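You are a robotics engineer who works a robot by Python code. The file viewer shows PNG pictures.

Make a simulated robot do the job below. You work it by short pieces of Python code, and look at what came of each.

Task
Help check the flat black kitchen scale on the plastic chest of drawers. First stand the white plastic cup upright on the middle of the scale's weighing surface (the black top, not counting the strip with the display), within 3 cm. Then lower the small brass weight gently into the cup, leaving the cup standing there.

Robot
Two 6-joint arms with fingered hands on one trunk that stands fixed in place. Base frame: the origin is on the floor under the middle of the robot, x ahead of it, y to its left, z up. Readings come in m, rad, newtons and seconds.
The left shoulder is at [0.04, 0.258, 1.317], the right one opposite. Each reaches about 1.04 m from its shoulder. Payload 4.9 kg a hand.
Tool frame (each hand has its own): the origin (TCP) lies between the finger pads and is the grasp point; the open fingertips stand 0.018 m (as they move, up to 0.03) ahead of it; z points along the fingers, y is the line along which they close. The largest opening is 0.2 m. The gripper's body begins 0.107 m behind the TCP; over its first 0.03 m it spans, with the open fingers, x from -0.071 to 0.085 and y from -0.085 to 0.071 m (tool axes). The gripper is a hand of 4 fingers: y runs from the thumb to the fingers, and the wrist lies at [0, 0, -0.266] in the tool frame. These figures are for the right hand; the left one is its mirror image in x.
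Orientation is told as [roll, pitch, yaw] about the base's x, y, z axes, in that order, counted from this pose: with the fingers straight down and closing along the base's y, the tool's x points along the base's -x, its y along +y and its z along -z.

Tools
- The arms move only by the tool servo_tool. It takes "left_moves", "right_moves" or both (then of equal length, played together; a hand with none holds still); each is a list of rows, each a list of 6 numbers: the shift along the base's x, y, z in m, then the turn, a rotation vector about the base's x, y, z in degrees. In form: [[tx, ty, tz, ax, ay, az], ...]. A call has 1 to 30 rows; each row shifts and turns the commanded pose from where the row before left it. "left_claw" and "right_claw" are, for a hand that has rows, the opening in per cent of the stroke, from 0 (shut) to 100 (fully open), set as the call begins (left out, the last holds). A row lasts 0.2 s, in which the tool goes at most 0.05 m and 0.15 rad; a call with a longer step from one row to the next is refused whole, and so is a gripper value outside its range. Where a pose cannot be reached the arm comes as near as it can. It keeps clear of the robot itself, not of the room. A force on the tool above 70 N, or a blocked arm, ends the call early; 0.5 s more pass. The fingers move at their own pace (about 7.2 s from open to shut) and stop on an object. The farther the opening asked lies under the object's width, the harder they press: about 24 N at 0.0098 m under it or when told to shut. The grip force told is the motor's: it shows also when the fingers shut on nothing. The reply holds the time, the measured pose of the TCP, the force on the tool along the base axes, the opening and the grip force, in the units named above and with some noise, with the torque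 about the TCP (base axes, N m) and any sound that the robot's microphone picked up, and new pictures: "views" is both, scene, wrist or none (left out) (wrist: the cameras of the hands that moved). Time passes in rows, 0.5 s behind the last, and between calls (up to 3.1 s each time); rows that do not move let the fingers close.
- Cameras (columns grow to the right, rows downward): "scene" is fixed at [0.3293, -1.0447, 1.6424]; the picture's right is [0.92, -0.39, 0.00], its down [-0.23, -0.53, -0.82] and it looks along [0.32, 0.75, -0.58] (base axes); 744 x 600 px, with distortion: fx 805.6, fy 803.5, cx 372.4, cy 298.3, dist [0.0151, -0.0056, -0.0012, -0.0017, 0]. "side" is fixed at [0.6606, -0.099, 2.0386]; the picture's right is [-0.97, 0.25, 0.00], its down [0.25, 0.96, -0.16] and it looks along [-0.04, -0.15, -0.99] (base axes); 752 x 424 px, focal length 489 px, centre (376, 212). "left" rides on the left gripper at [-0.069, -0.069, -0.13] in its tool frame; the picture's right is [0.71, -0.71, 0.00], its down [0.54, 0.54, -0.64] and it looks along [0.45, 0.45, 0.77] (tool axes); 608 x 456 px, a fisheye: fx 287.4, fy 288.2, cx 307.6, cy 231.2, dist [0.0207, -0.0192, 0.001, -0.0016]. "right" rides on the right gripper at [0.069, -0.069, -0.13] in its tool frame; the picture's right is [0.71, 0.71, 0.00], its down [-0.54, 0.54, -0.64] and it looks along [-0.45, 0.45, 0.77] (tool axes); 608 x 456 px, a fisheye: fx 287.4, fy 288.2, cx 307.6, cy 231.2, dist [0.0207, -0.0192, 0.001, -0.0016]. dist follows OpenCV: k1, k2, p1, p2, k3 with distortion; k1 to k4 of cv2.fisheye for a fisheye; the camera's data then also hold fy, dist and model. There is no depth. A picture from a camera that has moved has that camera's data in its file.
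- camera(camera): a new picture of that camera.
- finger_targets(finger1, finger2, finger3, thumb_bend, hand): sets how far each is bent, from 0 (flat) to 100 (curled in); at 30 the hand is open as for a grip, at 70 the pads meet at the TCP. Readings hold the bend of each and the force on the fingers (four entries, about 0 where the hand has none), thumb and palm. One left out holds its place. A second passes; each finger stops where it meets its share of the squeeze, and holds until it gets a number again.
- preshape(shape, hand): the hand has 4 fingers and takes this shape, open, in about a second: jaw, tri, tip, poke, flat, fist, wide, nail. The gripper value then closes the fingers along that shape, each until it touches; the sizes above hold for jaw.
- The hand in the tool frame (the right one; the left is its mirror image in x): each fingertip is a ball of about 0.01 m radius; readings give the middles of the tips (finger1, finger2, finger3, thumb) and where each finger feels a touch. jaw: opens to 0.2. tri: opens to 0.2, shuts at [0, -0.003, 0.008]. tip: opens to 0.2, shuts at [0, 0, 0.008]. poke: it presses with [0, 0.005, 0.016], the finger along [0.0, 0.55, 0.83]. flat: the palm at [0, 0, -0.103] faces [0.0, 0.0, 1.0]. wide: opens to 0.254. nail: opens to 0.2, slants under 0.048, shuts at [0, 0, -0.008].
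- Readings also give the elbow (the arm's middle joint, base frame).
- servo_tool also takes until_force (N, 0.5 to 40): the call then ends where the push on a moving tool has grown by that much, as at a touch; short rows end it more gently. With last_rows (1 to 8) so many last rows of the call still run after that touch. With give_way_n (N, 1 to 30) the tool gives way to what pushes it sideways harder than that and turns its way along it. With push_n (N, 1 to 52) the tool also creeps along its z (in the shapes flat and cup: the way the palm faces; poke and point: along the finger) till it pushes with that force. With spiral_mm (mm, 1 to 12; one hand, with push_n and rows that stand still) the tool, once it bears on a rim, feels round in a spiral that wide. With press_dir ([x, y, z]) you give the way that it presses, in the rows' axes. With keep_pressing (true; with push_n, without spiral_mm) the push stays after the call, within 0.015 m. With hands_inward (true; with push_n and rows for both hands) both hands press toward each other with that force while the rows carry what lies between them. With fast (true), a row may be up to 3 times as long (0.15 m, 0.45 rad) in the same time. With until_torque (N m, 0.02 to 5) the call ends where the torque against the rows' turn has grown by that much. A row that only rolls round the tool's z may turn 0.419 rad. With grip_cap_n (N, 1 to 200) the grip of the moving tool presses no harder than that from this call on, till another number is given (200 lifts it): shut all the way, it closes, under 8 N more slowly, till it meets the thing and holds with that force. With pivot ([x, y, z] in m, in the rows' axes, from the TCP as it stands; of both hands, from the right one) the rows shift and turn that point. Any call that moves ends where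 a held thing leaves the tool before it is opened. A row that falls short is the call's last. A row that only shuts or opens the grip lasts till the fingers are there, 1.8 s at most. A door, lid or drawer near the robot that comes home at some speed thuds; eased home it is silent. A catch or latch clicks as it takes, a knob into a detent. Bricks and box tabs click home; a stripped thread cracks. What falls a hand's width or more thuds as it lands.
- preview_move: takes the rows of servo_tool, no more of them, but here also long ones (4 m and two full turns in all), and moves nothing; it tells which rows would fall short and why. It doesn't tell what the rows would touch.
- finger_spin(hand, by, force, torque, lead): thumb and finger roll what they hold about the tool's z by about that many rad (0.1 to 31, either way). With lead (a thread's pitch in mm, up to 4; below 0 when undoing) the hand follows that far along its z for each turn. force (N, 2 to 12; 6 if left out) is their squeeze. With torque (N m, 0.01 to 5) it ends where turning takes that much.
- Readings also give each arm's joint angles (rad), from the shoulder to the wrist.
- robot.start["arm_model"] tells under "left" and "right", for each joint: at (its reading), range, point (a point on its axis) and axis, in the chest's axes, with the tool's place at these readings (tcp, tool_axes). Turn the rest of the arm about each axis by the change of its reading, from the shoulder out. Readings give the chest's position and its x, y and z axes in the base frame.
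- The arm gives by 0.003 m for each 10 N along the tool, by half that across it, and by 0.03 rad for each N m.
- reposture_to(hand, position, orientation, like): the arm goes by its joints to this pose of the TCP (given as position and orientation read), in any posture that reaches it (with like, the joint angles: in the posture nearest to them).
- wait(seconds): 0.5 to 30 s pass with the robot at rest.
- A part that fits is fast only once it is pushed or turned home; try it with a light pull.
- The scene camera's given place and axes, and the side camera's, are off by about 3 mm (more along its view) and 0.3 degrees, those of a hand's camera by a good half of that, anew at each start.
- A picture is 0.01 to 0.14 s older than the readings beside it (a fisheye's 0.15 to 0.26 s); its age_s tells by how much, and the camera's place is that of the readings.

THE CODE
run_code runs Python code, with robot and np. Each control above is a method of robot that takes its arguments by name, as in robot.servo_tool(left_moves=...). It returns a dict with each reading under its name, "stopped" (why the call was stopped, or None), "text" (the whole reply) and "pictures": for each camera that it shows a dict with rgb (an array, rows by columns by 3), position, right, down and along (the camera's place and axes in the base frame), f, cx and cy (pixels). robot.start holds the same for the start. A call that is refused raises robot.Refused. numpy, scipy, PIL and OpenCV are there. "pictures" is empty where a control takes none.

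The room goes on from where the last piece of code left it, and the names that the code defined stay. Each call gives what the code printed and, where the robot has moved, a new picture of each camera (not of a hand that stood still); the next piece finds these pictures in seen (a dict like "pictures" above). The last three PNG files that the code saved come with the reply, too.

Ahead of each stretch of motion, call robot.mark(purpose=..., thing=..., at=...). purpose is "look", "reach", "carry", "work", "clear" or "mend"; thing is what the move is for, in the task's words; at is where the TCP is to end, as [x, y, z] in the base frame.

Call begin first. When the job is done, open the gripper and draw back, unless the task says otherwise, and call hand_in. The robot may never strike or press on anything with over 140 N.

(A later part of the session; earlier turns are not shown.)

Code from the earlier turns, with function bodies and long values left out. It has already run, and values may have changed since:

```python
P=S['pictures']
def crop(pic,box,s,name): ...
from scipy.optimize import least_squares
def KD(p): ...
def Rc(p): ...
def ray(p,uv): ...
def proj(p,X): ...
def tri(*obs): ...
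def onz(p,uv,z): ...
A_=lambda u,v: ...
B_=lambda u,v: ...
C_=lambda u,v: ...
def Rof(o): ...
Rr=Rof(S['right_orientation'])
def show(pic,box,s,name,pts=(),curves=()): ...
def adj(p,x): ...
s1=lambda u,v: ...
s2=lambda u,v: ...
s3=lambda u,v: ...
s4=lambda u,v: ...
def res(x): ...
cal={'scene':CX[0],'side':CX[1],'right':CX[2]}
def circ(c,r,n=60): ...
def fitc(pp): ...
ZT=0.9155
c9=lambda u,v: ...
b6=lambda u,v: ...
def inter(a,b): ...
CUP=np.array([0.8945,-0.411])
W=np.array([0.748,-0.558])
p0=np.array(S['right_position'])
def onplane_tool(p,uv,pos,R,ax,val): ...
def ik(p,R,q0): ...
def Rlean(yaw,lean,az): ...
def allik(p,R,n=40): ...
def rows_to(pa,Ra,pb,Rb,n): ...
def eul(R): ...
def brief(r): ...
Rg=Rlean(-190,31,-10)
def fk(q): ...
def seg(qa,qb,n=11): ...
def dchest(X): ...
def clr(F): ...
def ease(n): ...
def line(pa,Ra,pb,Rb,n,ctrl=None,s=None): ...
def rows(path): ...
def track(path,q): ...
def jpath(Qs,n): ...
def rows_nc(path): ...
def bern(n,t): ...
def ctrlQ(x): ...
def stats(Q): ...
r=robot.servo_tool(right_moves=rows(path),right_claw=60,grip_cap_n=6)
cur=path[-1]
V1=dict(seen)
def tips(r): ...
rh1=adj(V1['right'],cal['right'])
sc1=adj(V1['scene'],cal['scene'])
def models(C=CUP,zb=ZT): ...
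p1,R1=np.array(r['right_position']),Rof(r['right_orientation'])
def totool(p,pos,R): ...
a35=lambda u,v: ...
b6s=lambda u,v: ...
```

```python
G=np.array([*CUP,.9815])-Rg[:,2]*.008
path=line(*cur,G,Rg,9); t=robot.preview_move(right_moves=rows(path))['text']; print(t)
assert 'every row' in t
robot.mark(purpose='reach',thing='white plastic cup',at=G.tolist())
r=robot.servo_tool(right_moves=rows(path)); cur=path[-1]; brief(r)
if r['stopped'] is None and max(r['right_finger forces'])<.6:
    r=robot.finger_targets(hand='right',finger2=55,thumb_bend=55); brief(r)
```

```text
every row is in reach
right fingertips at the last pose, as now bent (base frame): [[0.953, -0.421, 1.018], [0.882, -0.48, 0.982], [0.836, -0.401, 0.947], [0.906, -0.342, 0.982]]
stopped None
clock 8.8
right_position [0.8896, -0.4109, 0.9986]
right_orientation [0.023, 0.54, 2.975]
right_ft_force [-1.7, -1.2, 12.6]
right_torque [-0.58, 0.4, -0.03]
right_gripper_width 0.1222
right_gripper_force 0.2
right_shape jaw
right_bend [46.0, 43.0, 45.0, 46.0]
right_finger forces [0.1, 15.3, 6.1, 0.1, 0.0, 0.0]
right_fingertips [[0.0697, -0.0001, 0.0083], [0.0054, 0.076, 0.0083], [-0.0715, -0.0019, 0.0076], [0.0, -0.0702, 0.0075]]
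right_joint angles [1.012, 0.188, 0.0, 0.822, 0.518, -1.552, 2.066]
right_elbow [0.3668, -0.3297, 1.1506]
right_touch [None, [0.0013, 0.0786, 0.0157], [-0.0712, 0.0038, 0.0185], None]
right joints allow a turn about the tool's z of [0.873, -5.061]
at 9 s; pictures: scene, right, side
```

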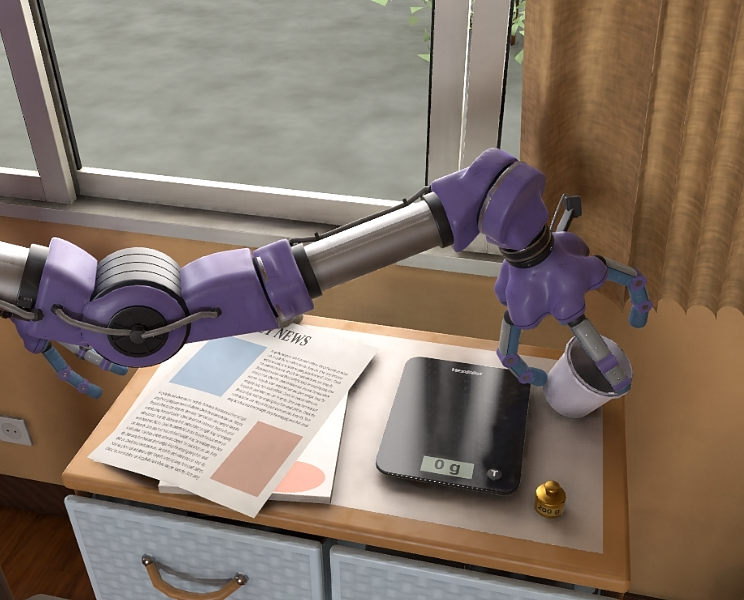

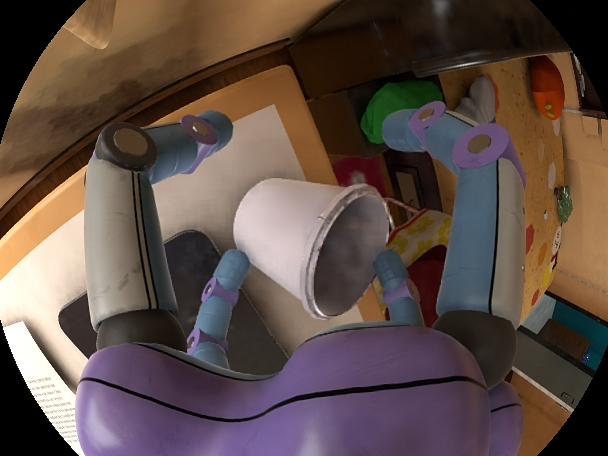

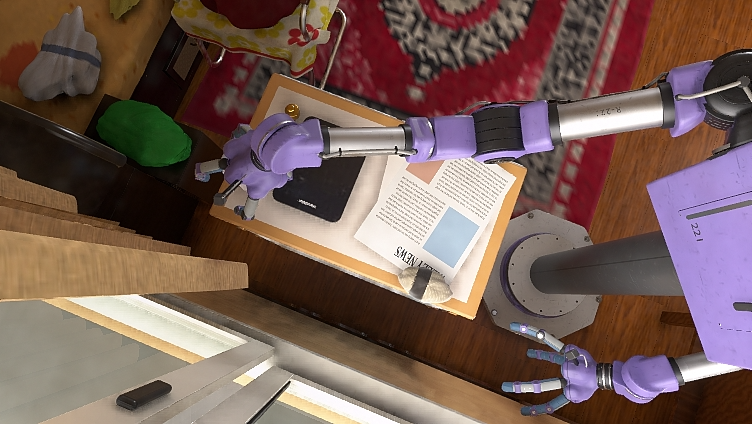

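```python
V2=dict(seen); r2=r
rh2=adj(V2['right'],cal['right']); sc2=adj(V2['scene'],cal['scene']); sd2=adj(V2['side'],cal['side'])
p2,R2=np.array(r['right_position']),Rof(r['right_orientation'])
tch=[p2+R2@np.array(t) for t in r['right_touch'] if t]; print(tips(r),tch,G)
print(r['text'])
show(rh2,(150,130,450,340),5,'a.png',tch,models()[:3])
show(sc2,(490,280,670,440),8,'b.png',tch,models()[:3])
show(sd2,(180,100,330,240),8,'c.png',tch,models()[:3])
```

```text
[[ 0.9527 -0.4216  1.0273]
 [ 0.8849 -0.4873  0.9958]
 [ 0.8333 -0.3997  0.9553]
 [ 0.9058 -0.3426  0.9908]] [array([ 0.8847, -0.4901,  0.9874]), array([ 0.838 , -0.4065,  0.9462])] [ 0.8904 -0.4103  0.9884]
clock: 8.8
left_position: [0.3481, 0.1811, 0.7471]
left_orientation: [-0.368, -0.953, 0.192]
left_ft_force: [0.1, 0.5, 0.6]
left_torque: [0.04, -0.02, -0.01]
left_gripper_width: 0.2
left_gripper_force: 0.2
left_shape: jaw
left_bend: [30.0, 30.0, 30.0, 30.0]
left_finger forces: [0.0, 0.1, 0.1, 0.1, 0.0, 0.0]
left_fingertips: [[-0.1098, 0.0001, 0.0082], [-0.0003, 0.1103, 0.008], [0.1094, -0.0004, 0.0074], [-0.0005, -0.1097, 0.0085]]
left_joint angles: [-0.895, -0.12, 0.0, 2.11, 0.88, -0.408, 0.925]
left_elbow: [-0.2286, 0.2138, 1.0583]
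right_position: [0.8896, -0.4109, 0.9986]
right_orientation: [0.023, 0.54, 2.975]
right_ft_force: [-1.7, -1.2, 12.6]
right_torque: [-0.58, 0.4, -0.03]
right_gripper_width: 0.1222
right_gripper_force: 0.2
right_shape: jaw
right_bend: [46.0, 43.0, 45.0, 46.0]
right_finger forces: [0.1, 15.3, 6.1, 0.1, 0.0, 0.0]
right_fingertips: [[0.0697, -0.0001, 0.0083], [0.0054, 0.076, 0.0083], [-0.0715, -0.0019, 0.0076], [0.0, -0.0702, 0.0075]]
right_touch: [-, [0.0013, 0.0786, 0.0157], [-0.0712, 0.0038, 0.0185], -]
right_joint angles: [1.012, 0.188, 0.0, 0.822, 0.518, -1.552, 2.066]
right_elbow: [0.3668, -0.3297, 1.1506]
right joints allow a turn about the tool's z of: [0.873, -5.061]
chest position: [-0.0005, 0.0007, 1.3171]
chest axes: [[1.0, -0.0001, 0.0006], [0.0001, 1.0, -0.0002], [-0.0006, 0.0002, 1.0]]
at 9 s; pictures: a.png, b.png, c.png
```

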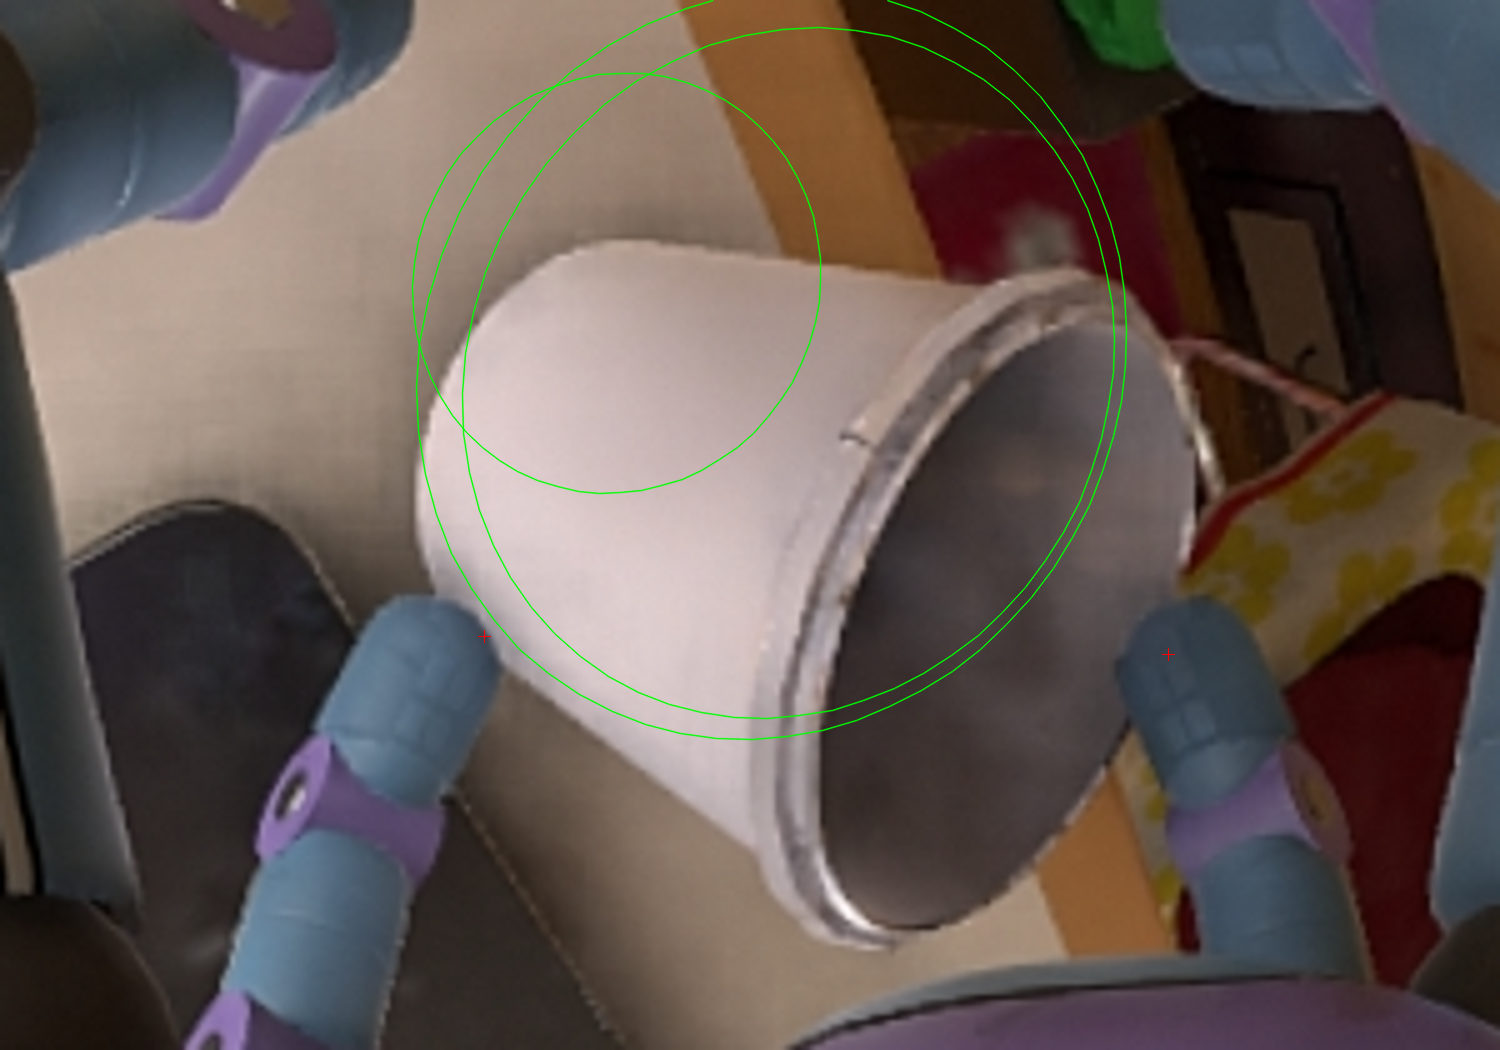

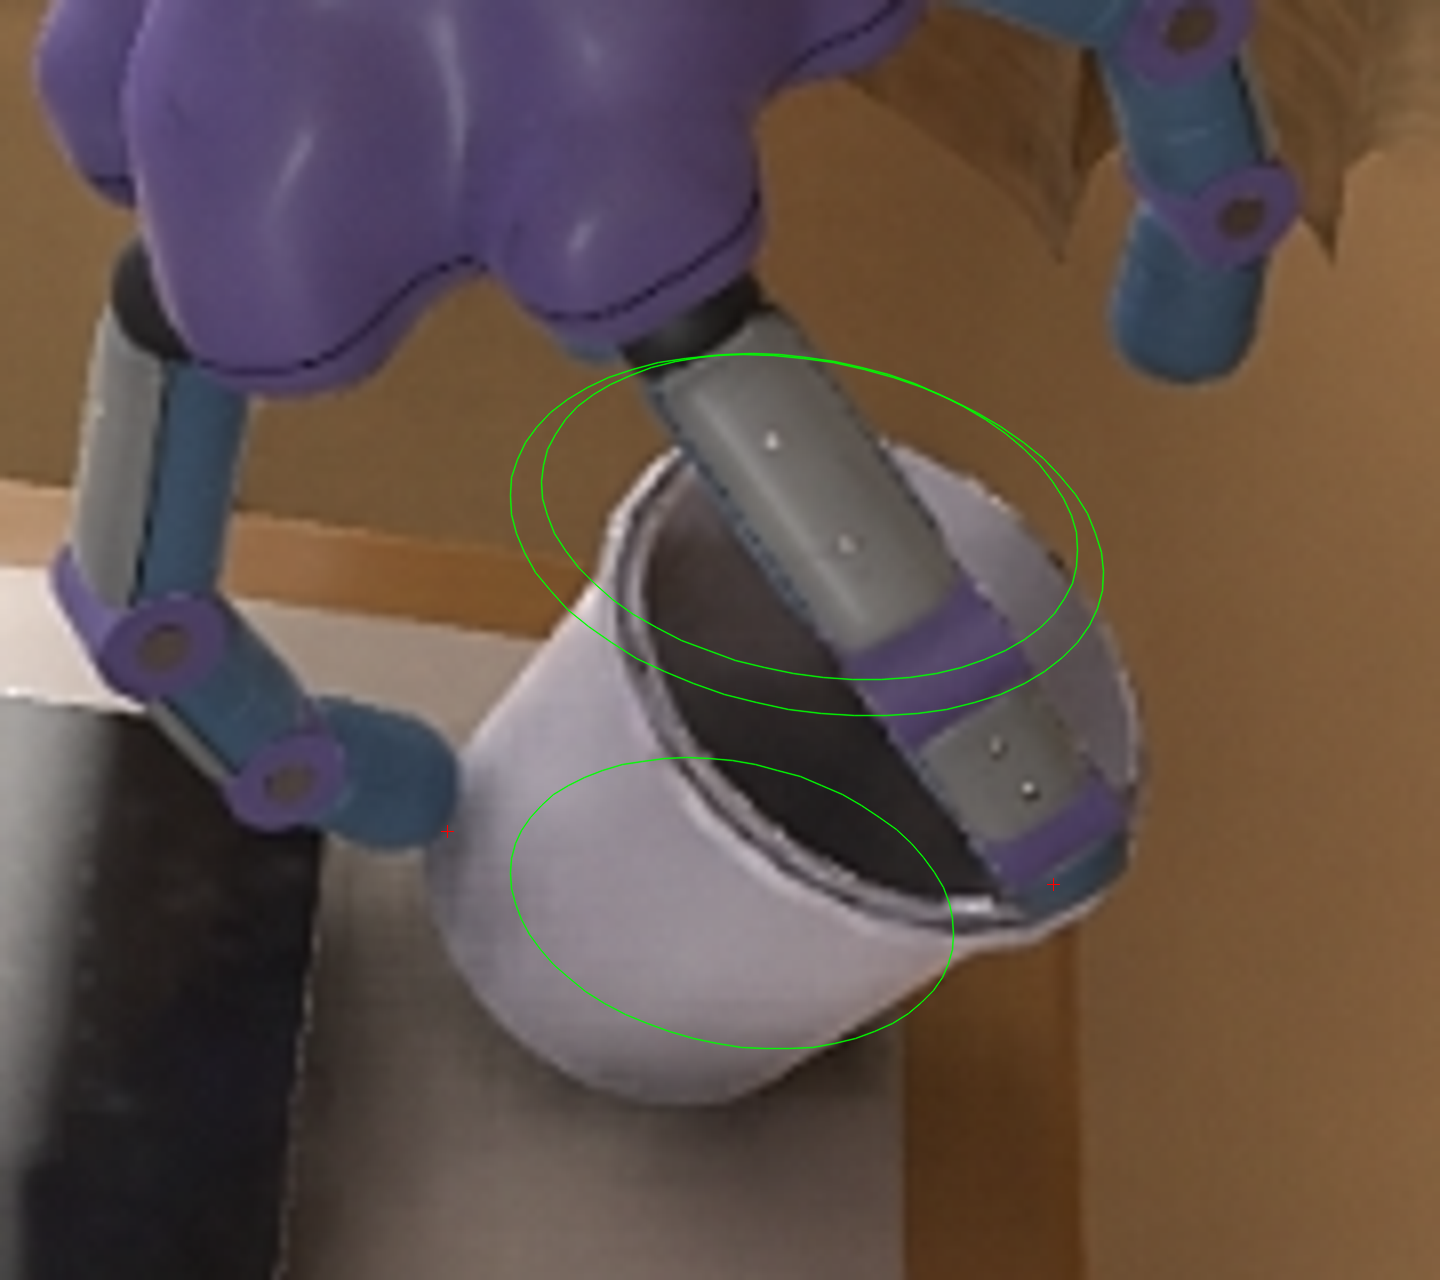

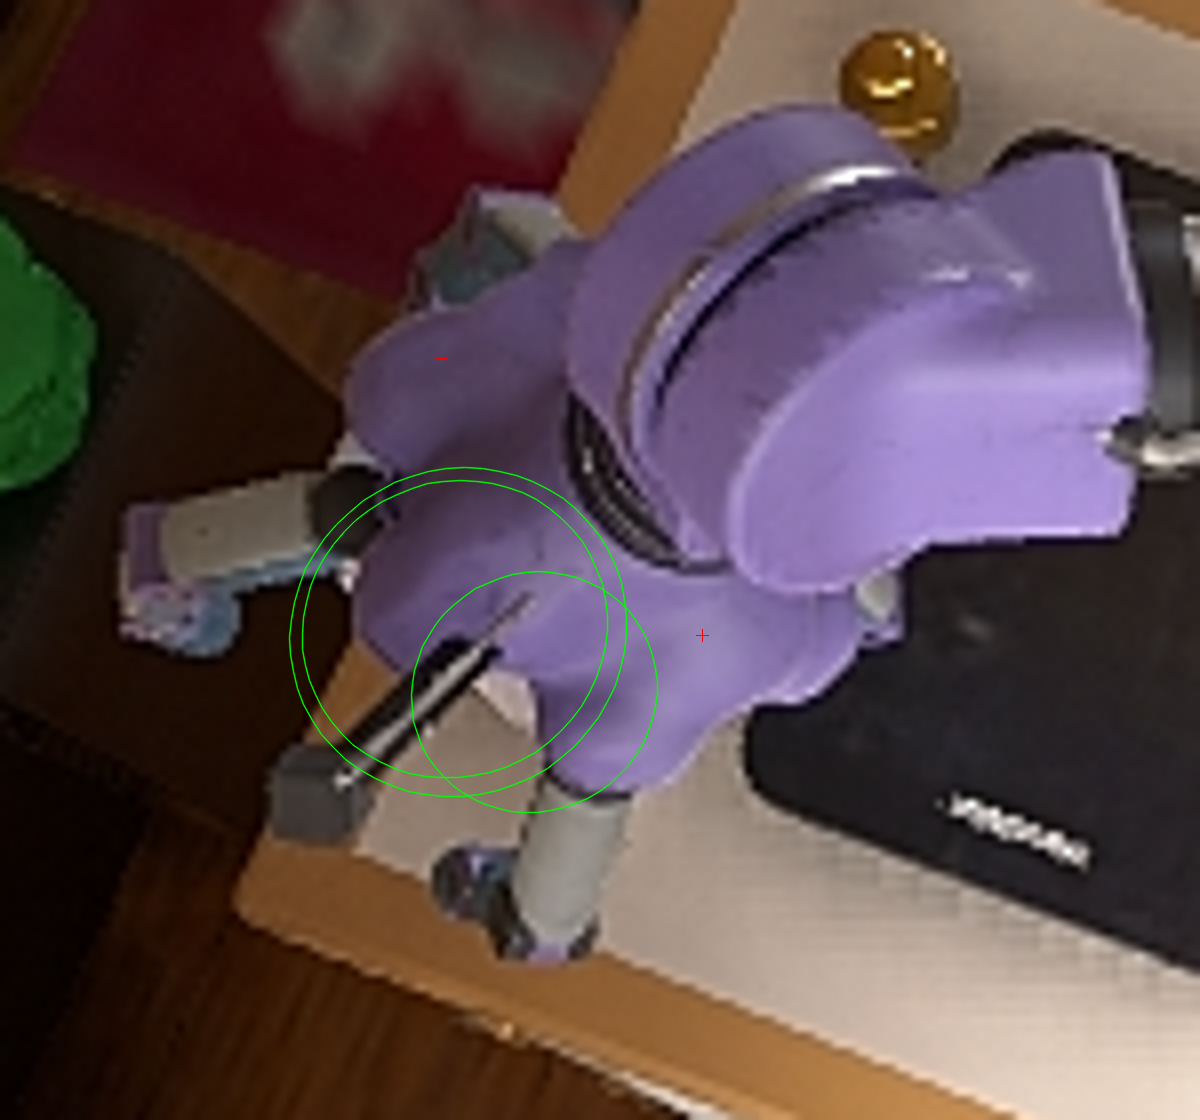

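```python
def circ3(c,ax,r,n=120):
    ax=np.array(ax)/np.linalg.norm(ax); u=np.cross(ax,[1,0,0]); u/=np.linalg.norm(u); v=np.cross(ax,u); a=np.linspace(0,2*np.pi,n)
    return np.array(c)+r*(np.outer(np.cos(a),u)+np.outer(np.sin(a),v))
def dcurve(pic,C,uvs):
    U=proj(pic,C); out=[]
    for uv in uvs:
        a,b=U[:-1],U[1:]; t=np.clip(((uv-a)*(b-a)).sum(1)/((b-a)**2).sum(1),0,1); d=np.linalg.norm(a+t[:,None]*(b-a)-uv,axis=1); i=d.argmin()
        w_=np.array(uv)-a[i]; s_=(b-a)[i]; out.append(d[i]*np.sign(s_[0]*w_[1]-s_[1]*w_[0]))
    return out
h5=lambda u,v:np.array((150+u/5,130+v/5)); s8=lambda u,v:np.array((490+u/8,280+v/8))
hin=[h5(*p) for p in[(1085,322),(1000,375),(920,480),(860,590),(825,720),(825,840),(870,915),(940,922)]]
sin_=[s8(*p) for p in[(680,470),(640,560),(655,680),(720,780),(830,865),(950,898),(1135,730),(1090,610),(1000,500)]]
hb=[h5(*p) for p in[(600,242),(530,275),(465,345),(425,440),(418,530)]]
sb=[s8(*p) for p in[(425,870),(450,960),(510,1035),(590,1085),(690,1105)]]
def cuppose(x):
    ax=np.array([x[3],x[4],1]); ax/=np.linalg.norm(ax); return x[:3],ax
def f(x):
    b,ax=cuppose(x); top=circ3(b+ax*.0825,ax,.0412); bo=circ3(b,ax,.036)
    return np.r_[dcurve(rh2,top,hin),dcurve(sc2,top,sin_),dcurve(rh2,bo,hb),dcurve(sc2,bo,sb)]
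s=least_squares(f,[.875,-.425,.928,.1,-.4],x_scale=[.001]*3+[.02]*2); b,ax=cuppose(s.x); print(b,ax,np.degrees(np.arccos(ax[2])),np.round(s.fun,1))
bo=circ3(b,ax,.036); piv=bo[bo[:,2].argmin()]; print('pivot',piv,'top',b+ax*.0825)
h=-ax[:2]/np.linalg.norm(ax[:2]); print('rest centre',piv[:2]+.036*h)
for t in list(tips(r))+tch:
    d=t-b; print(t,'h',d@ax,'rad',np.linalg.norm(d-ax*(d@ax)),'from rest centre',np.linalg.norm(t[:2]-piv[:2]-.036*h))
cv=[bo,circ3(b+ax*.0825,ax,.0412)]
show(rh2,(150,130,450,340),4,'a.png',tch,cv); show(sc2,(490,280,670,440),6,'b.png',tch,cv);
```

```text
[ 0.8679 -0.4165  0.9296] [ 0.1388 -0.4301  0.892 ] 26.869242619384888 [ 0.4 -0.6 -0.9  0.3  0.2 -0.3 -1.  -0.1  0.9  0.7  0.8  0.2 -0.3 -0.9  0.7 -0.   0.4  0.2  0.1  0.1  0.1  0.1  0.1  0.9  0.9  0.6  0.5]
pivot [ 0.8781 -0.4469  0.9133] top [ 0.8793 -0.452   1.0032]
rest centre [ 0.867  -0.4127]
[ 0.9527 -0.4216  1.0273] h 0.10116750335625009 rad 0.08089382455332769 from rest centre 0.08617293741433435
[ 0.8849 -0.4873  0.9958] h 0.09186455728674618 rad 0.03535026257407234 from rest centre 0.07677334834685369
[ 0.8333 -0.3997  0.9553] h 0.010897349950263379 rad 0.04495989960692068 from rest centre 0.036168070250167356
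[ 0.9058 -0.3426  0.9908] h 0.02809921410699351 rad 0.09923468133724 from rest centre 0.0800532609086378
[ 0.8847 -0.4901  0.9874] h 0.08553390510164524 rad 0.04153484656524938 from rest centre 0.07942782745526054
[ 0.838  -0.4065  0.9462] h 0.006390253727381703 rad 0.03503678224497494 from rest centre 0.029676971787270297
at 9 s; pictures: a.png, b.png
```

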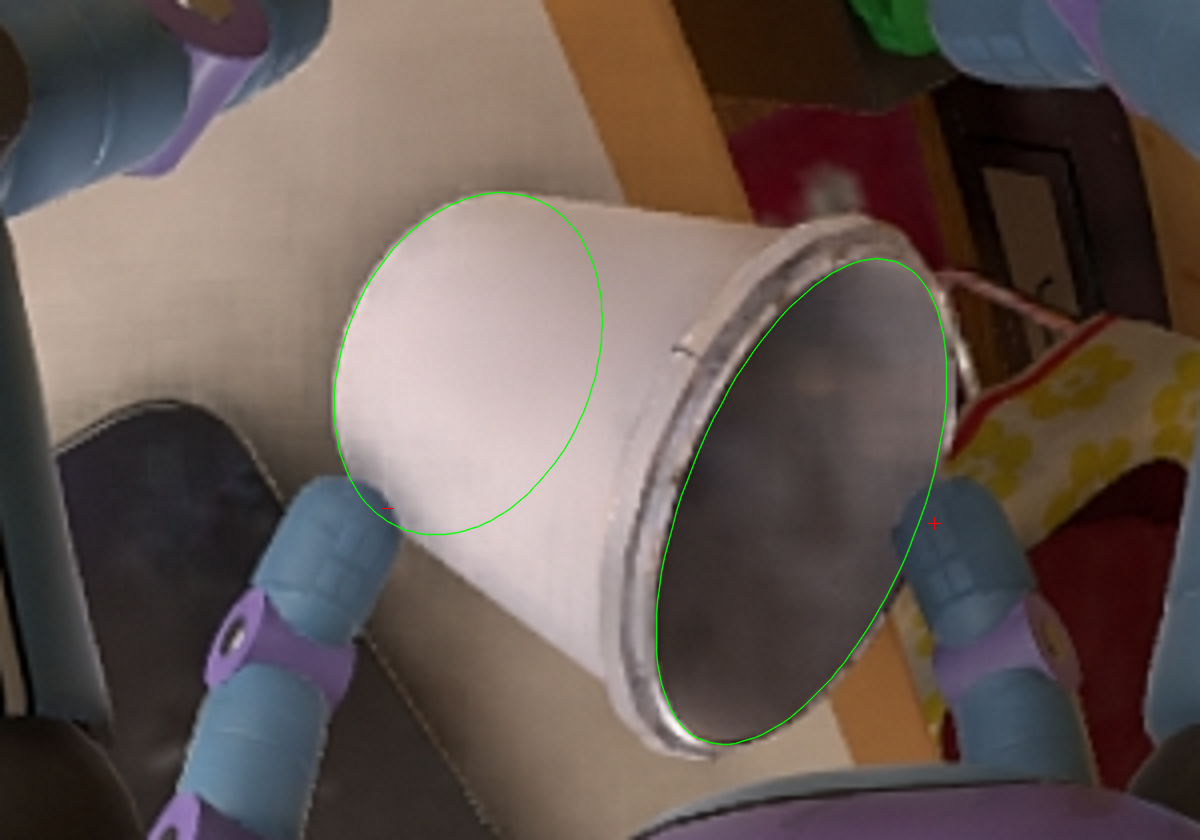

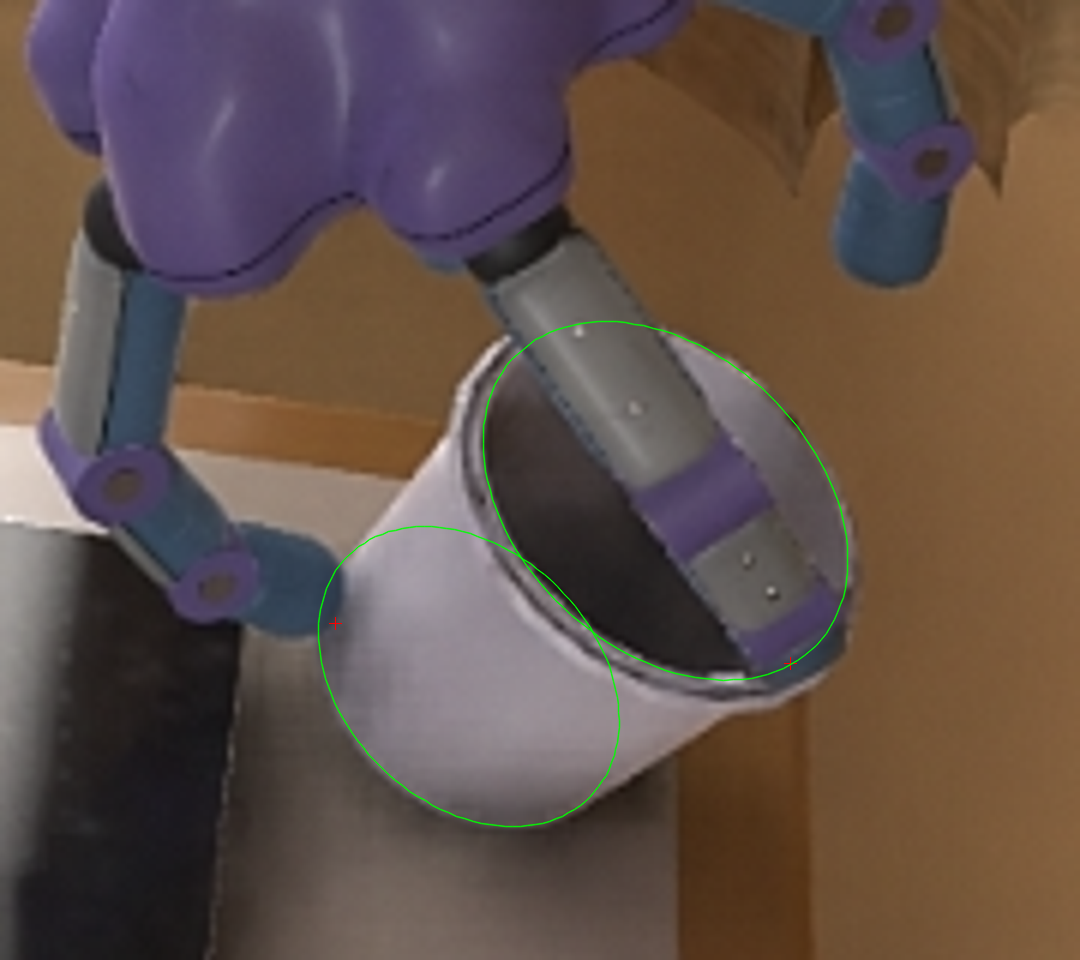

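```python
def go(p,R=None,n=5,ctrl=None,s=None,**kw):
    global cur
    path=line(cur[0],cur[1],np.array(p),cur[1] if R is None else R,n,ctrl,s)
    r=robot.servo_tool(right_moves=rows(path),**kw); cur=path[-1]; return r
tgt=cur[0]+[0,0,.012]
robot.mark(purpose='mend',thing='white plastic cup',at=tgt.tolist())
r=go(tgt,n=6); brief(r); print(cur[0])
```

```text
stopped None
clock 10.5
right_position [0.8903, -0.4119, 1.0076]
right_orientation [0.018, 0.542, 2.973]
right_ft_force [-0.8, -1.4, 9.9]
right_torque [-0.52, 0.29, -0.02]
right_gripper_width 0.1211
right_gripper_force 0.1
right_shape jaw
right_bend [46.0, 46.0, 45.0, 46.0]
right_finger forces [0.0, 25.4, 10.1, 0.0, 0.0, 0.1]
right_fingertips [[0.0697, -0.0001, 0.0083], [-0.0008, 0.0715, 0.0082], [-0.0732, -0.0007, 0.0079], [0.0, -0.0702, 0.0075]]
right_joint angles [1.021, 0.19, 0.0, 0.829, 0.529, -1.571, 2.072]
right_elbow [0.3703, -0.3296, 1.1506]
right_touch [None, [-0.0053, 0.0708, 0.0175], [-0.0748, 0.0032, 0.0193], None]
right joints allow a turn about the tool's z of [0.873, -5.061]
[ 0.8904 -0.4103  1.0004]
at 10 s; pictures: scene, right, side
```

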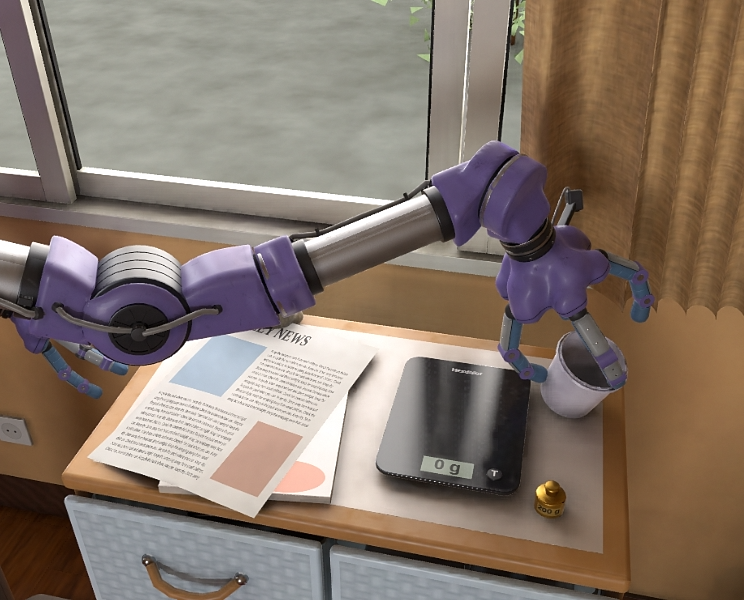

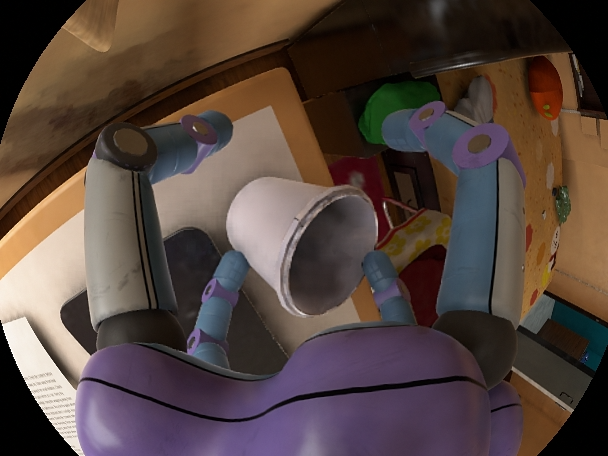

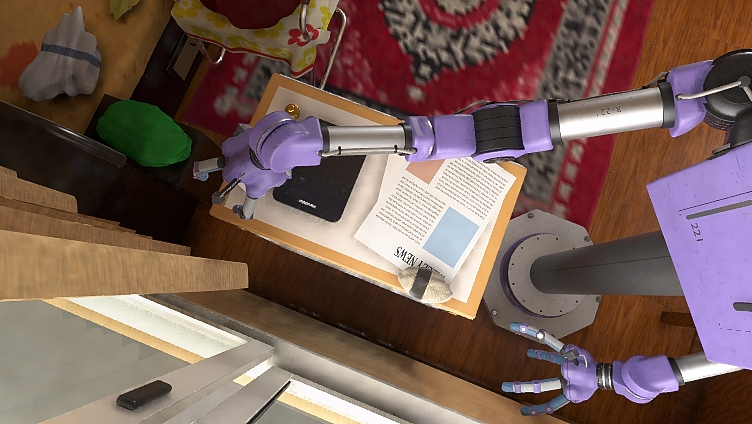

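```python
V3=dict(seen); r3=r
rh2=adj(V3['right'],cal['right']); sc2=adj(V3['scene'],cal['scene'])
p2,R2=np.array(r['right_position']),Rof(r['right_orientation'])
tch=[p2+R2@np.array(t) for t in r['right_touch'] if t]; print(tips(r),tch)
show(rh2,(150,130,450,340),5,'a.png',tch,cv)
show(sc2,(490,280,670,440),8,'b.png',tch,cv);
```

```text
[[ 0.9534 -0.4227  1.0364]
 [ 0.8811 -0.483   1.0013]
 [ 0.8326 -0.4015  0.9631]
 [ 0.9065 -0.3436  1.0001]] [array([ 0.8821, -0.4826,  0.991 ]), array([ 0.8363, -0.4063,  0.9525])]
at 10 s; pictures: a.png, b.png
```

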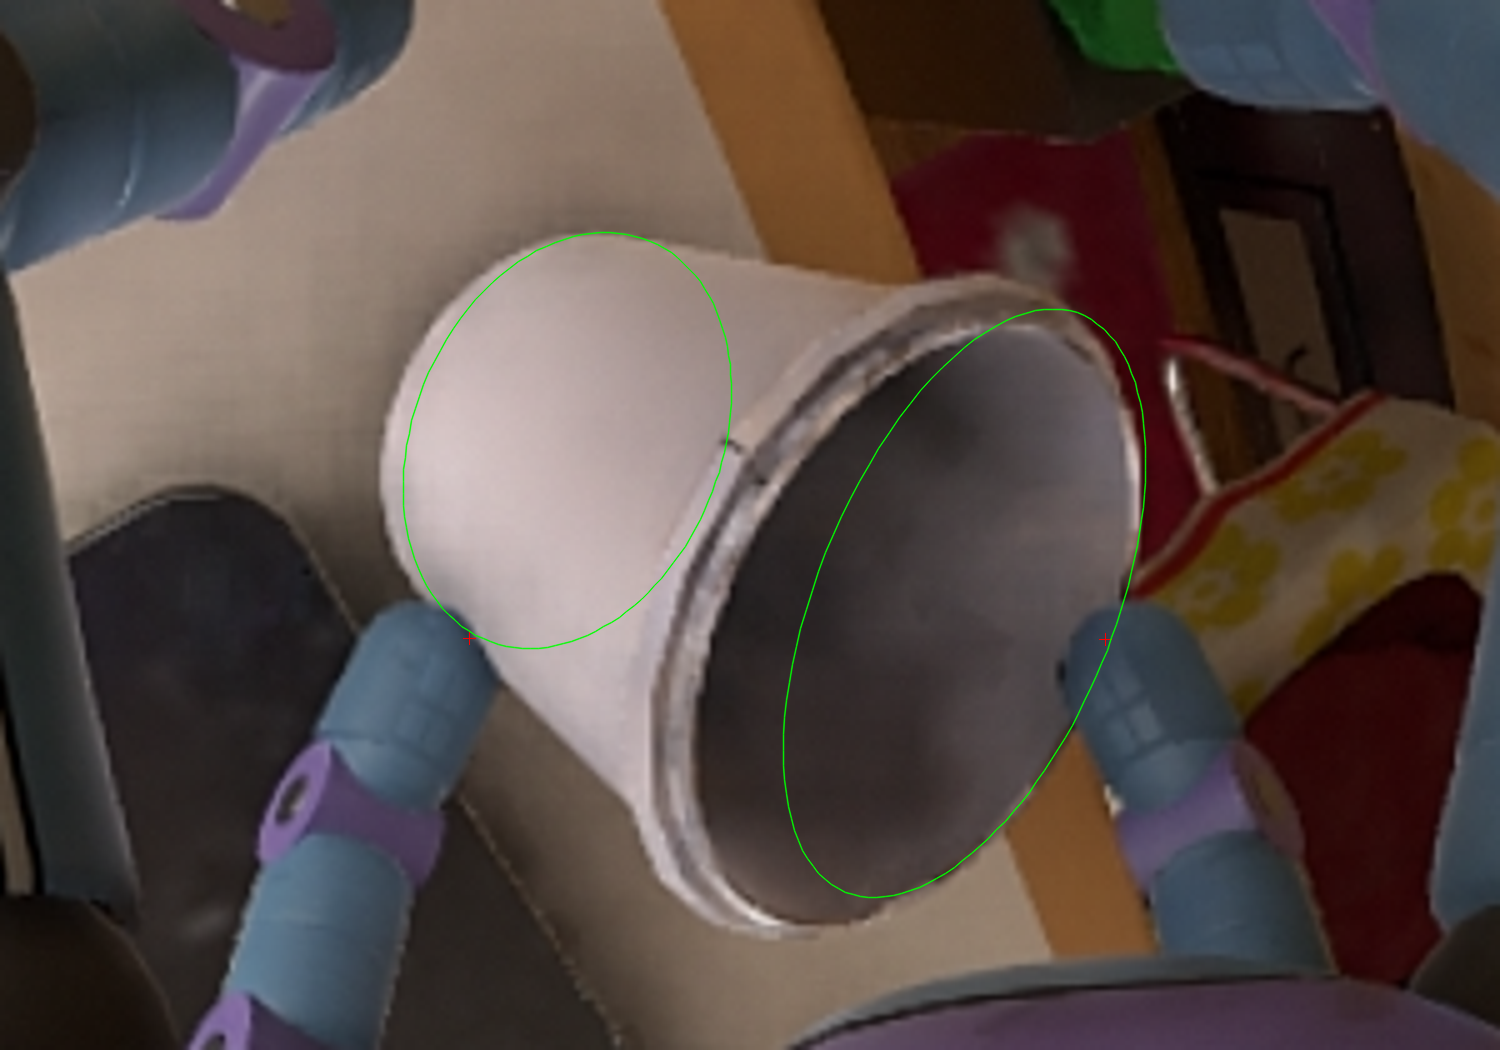

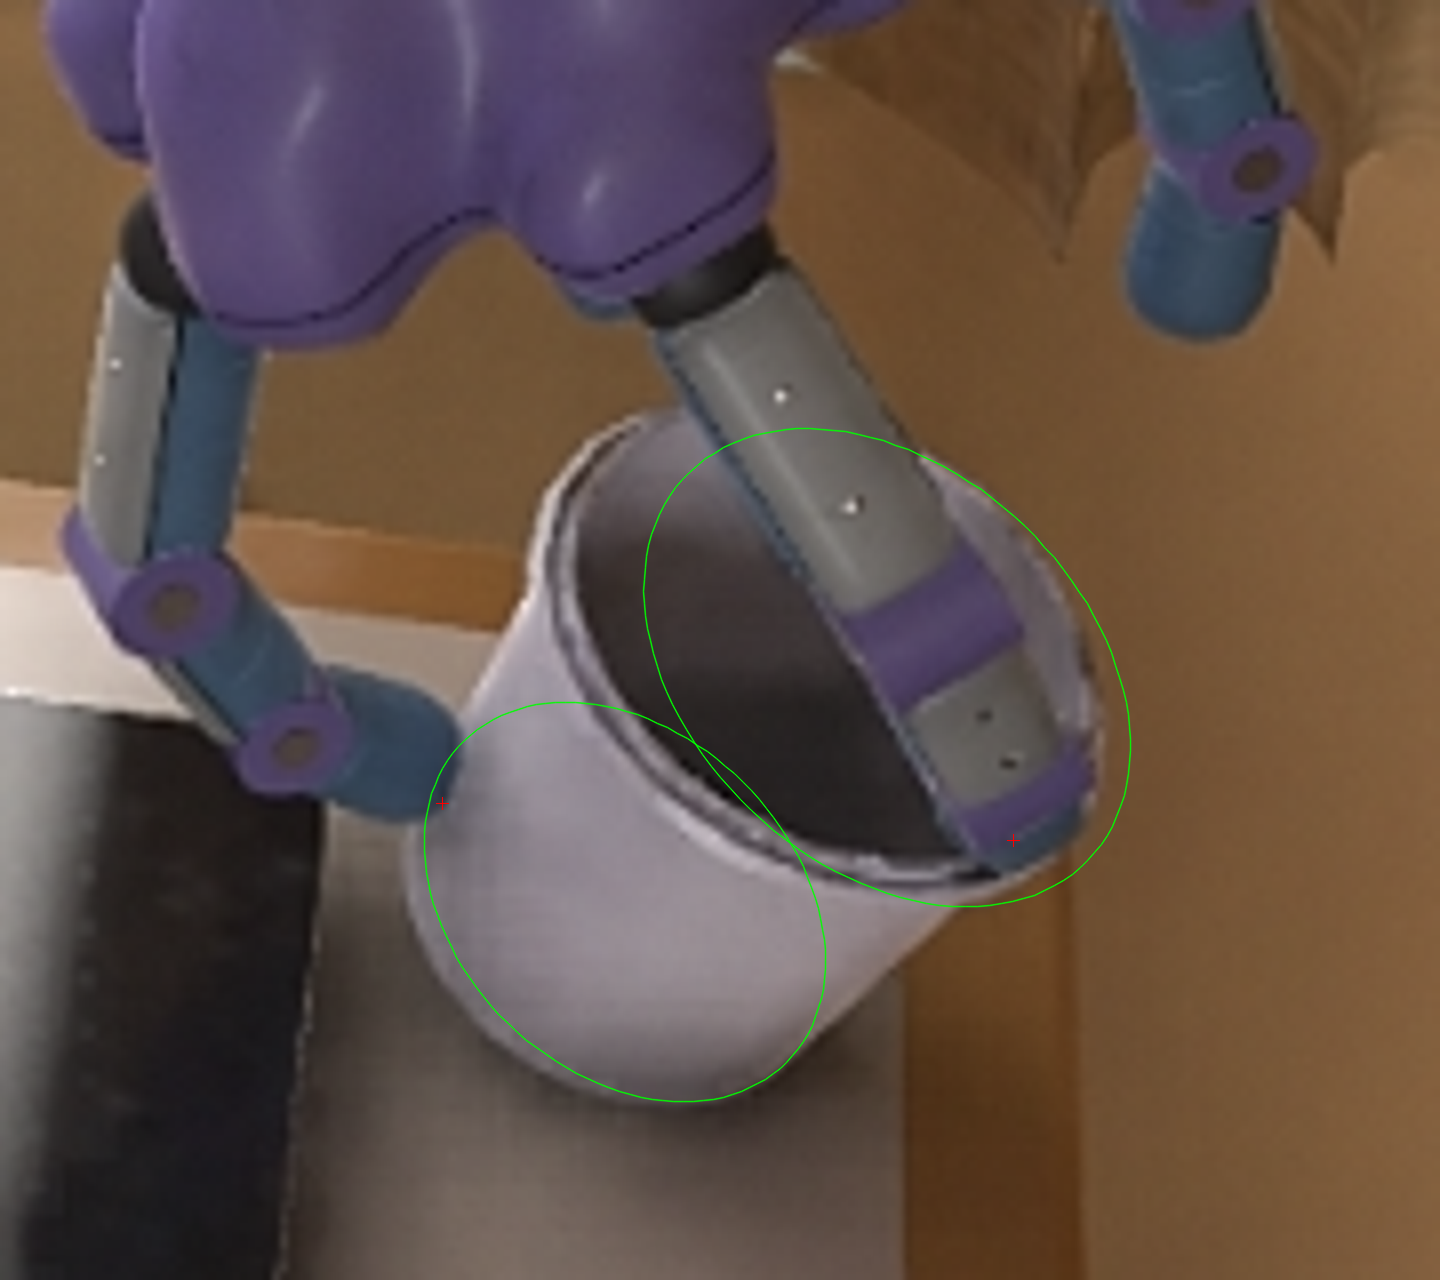

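```python
tgt=cur[0]+[-.018,.014,.021]
robot.mark(purpose='mend',thing='white plastic cup',at=tgt.tolist())
r=go(tgt,n=12,ctrl=[cur[0]+[-.004,.004,.013]]); brief(r); print(cur[0])
```

```text
stopped None
clock 13.4
right_position [0.8714, -0.3961, 1.0226]
right_orientation [-0.002, 0.543, 2.965]
right_ft_force [0.5, -0.4, 0.4]
right_torque [-0.04, 0.0, 0.01]
right_gripper_width 0.1195
right_gripper_force 0.0
right_shape jaw
right_bend [46.0, 46.0, 46.0, 46.0]
right_finger forces [0.1, 0.0, 0.1, 0.0, 0.0, 0.0]
right_fingertips [[0.0697, -0.0001, 0.0083], [-0.0004, 0.07, 0.0076], [-0.0689, -0.0003, 0.0081], [0.0, -0.0702, 0.0075]]
right_joint angles [0.955, 0.187, 0.0, 0.993, 0.597, -1.695, 2.15]
right_elbow [0.3587, -0.3296, 1.1314]
right joints allow a turn about the tool's z of [0.873, -5.061]
[ 0.8724 -0.3963  1.0214]
at 13 s; pictures: scene, right, side
```

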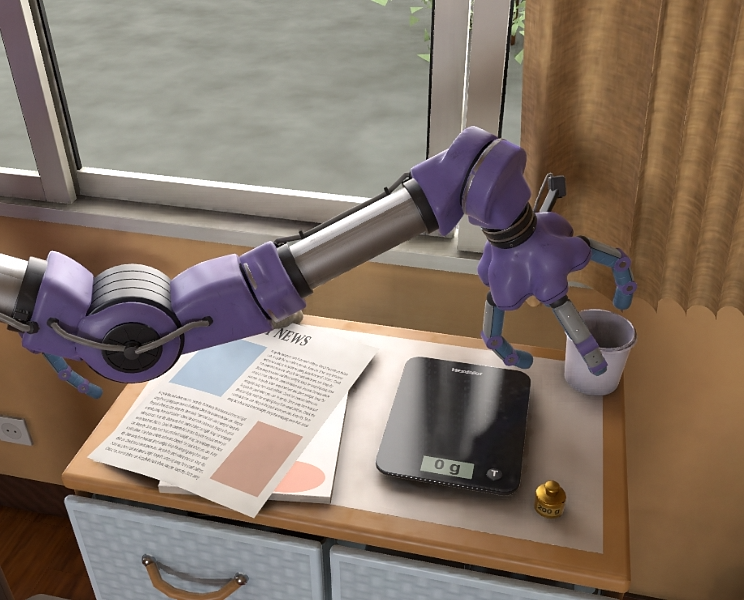

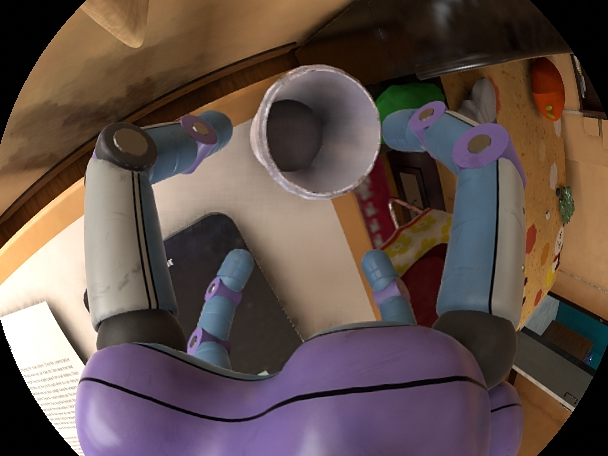

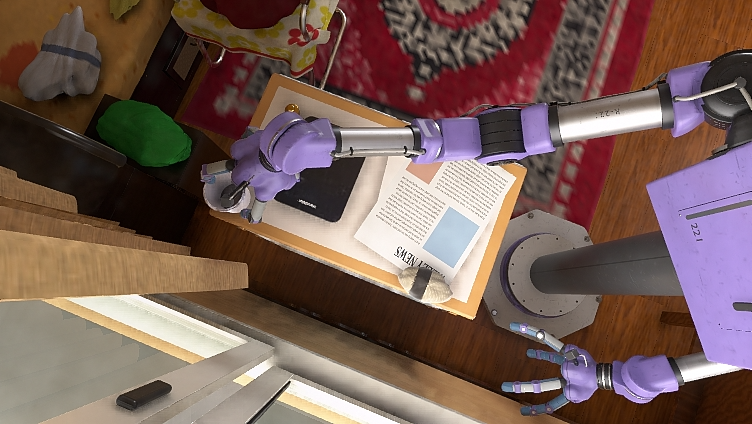

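```python
V4=dict(seen); r4=r
def snap():
    return {k:adj(robot.camera(camera=k)['pictures'][k],cal[k]) for k in('scene','right','side')}
N=snap()
print(np.abs(N['right']['rgb'][60:200,240:390].astype(float)-V4['right']['rgb'][60:200,240:390]).mean())
C2=onz(N['scene'],(601,331),ZT+.0825); print(C2)
show(N['right'],(200,40,440,240),6,'a.png',(),models(C2[:2])[:3])
show(N['scene'],(490,260,670,420),8,'b.png',(),models(C2[:2])[:3]);
```

```text
3.8923968253968253
[ 0.9224 -0.3937  0.998 ]
at 13 s; pictures: a.png, b.png
```

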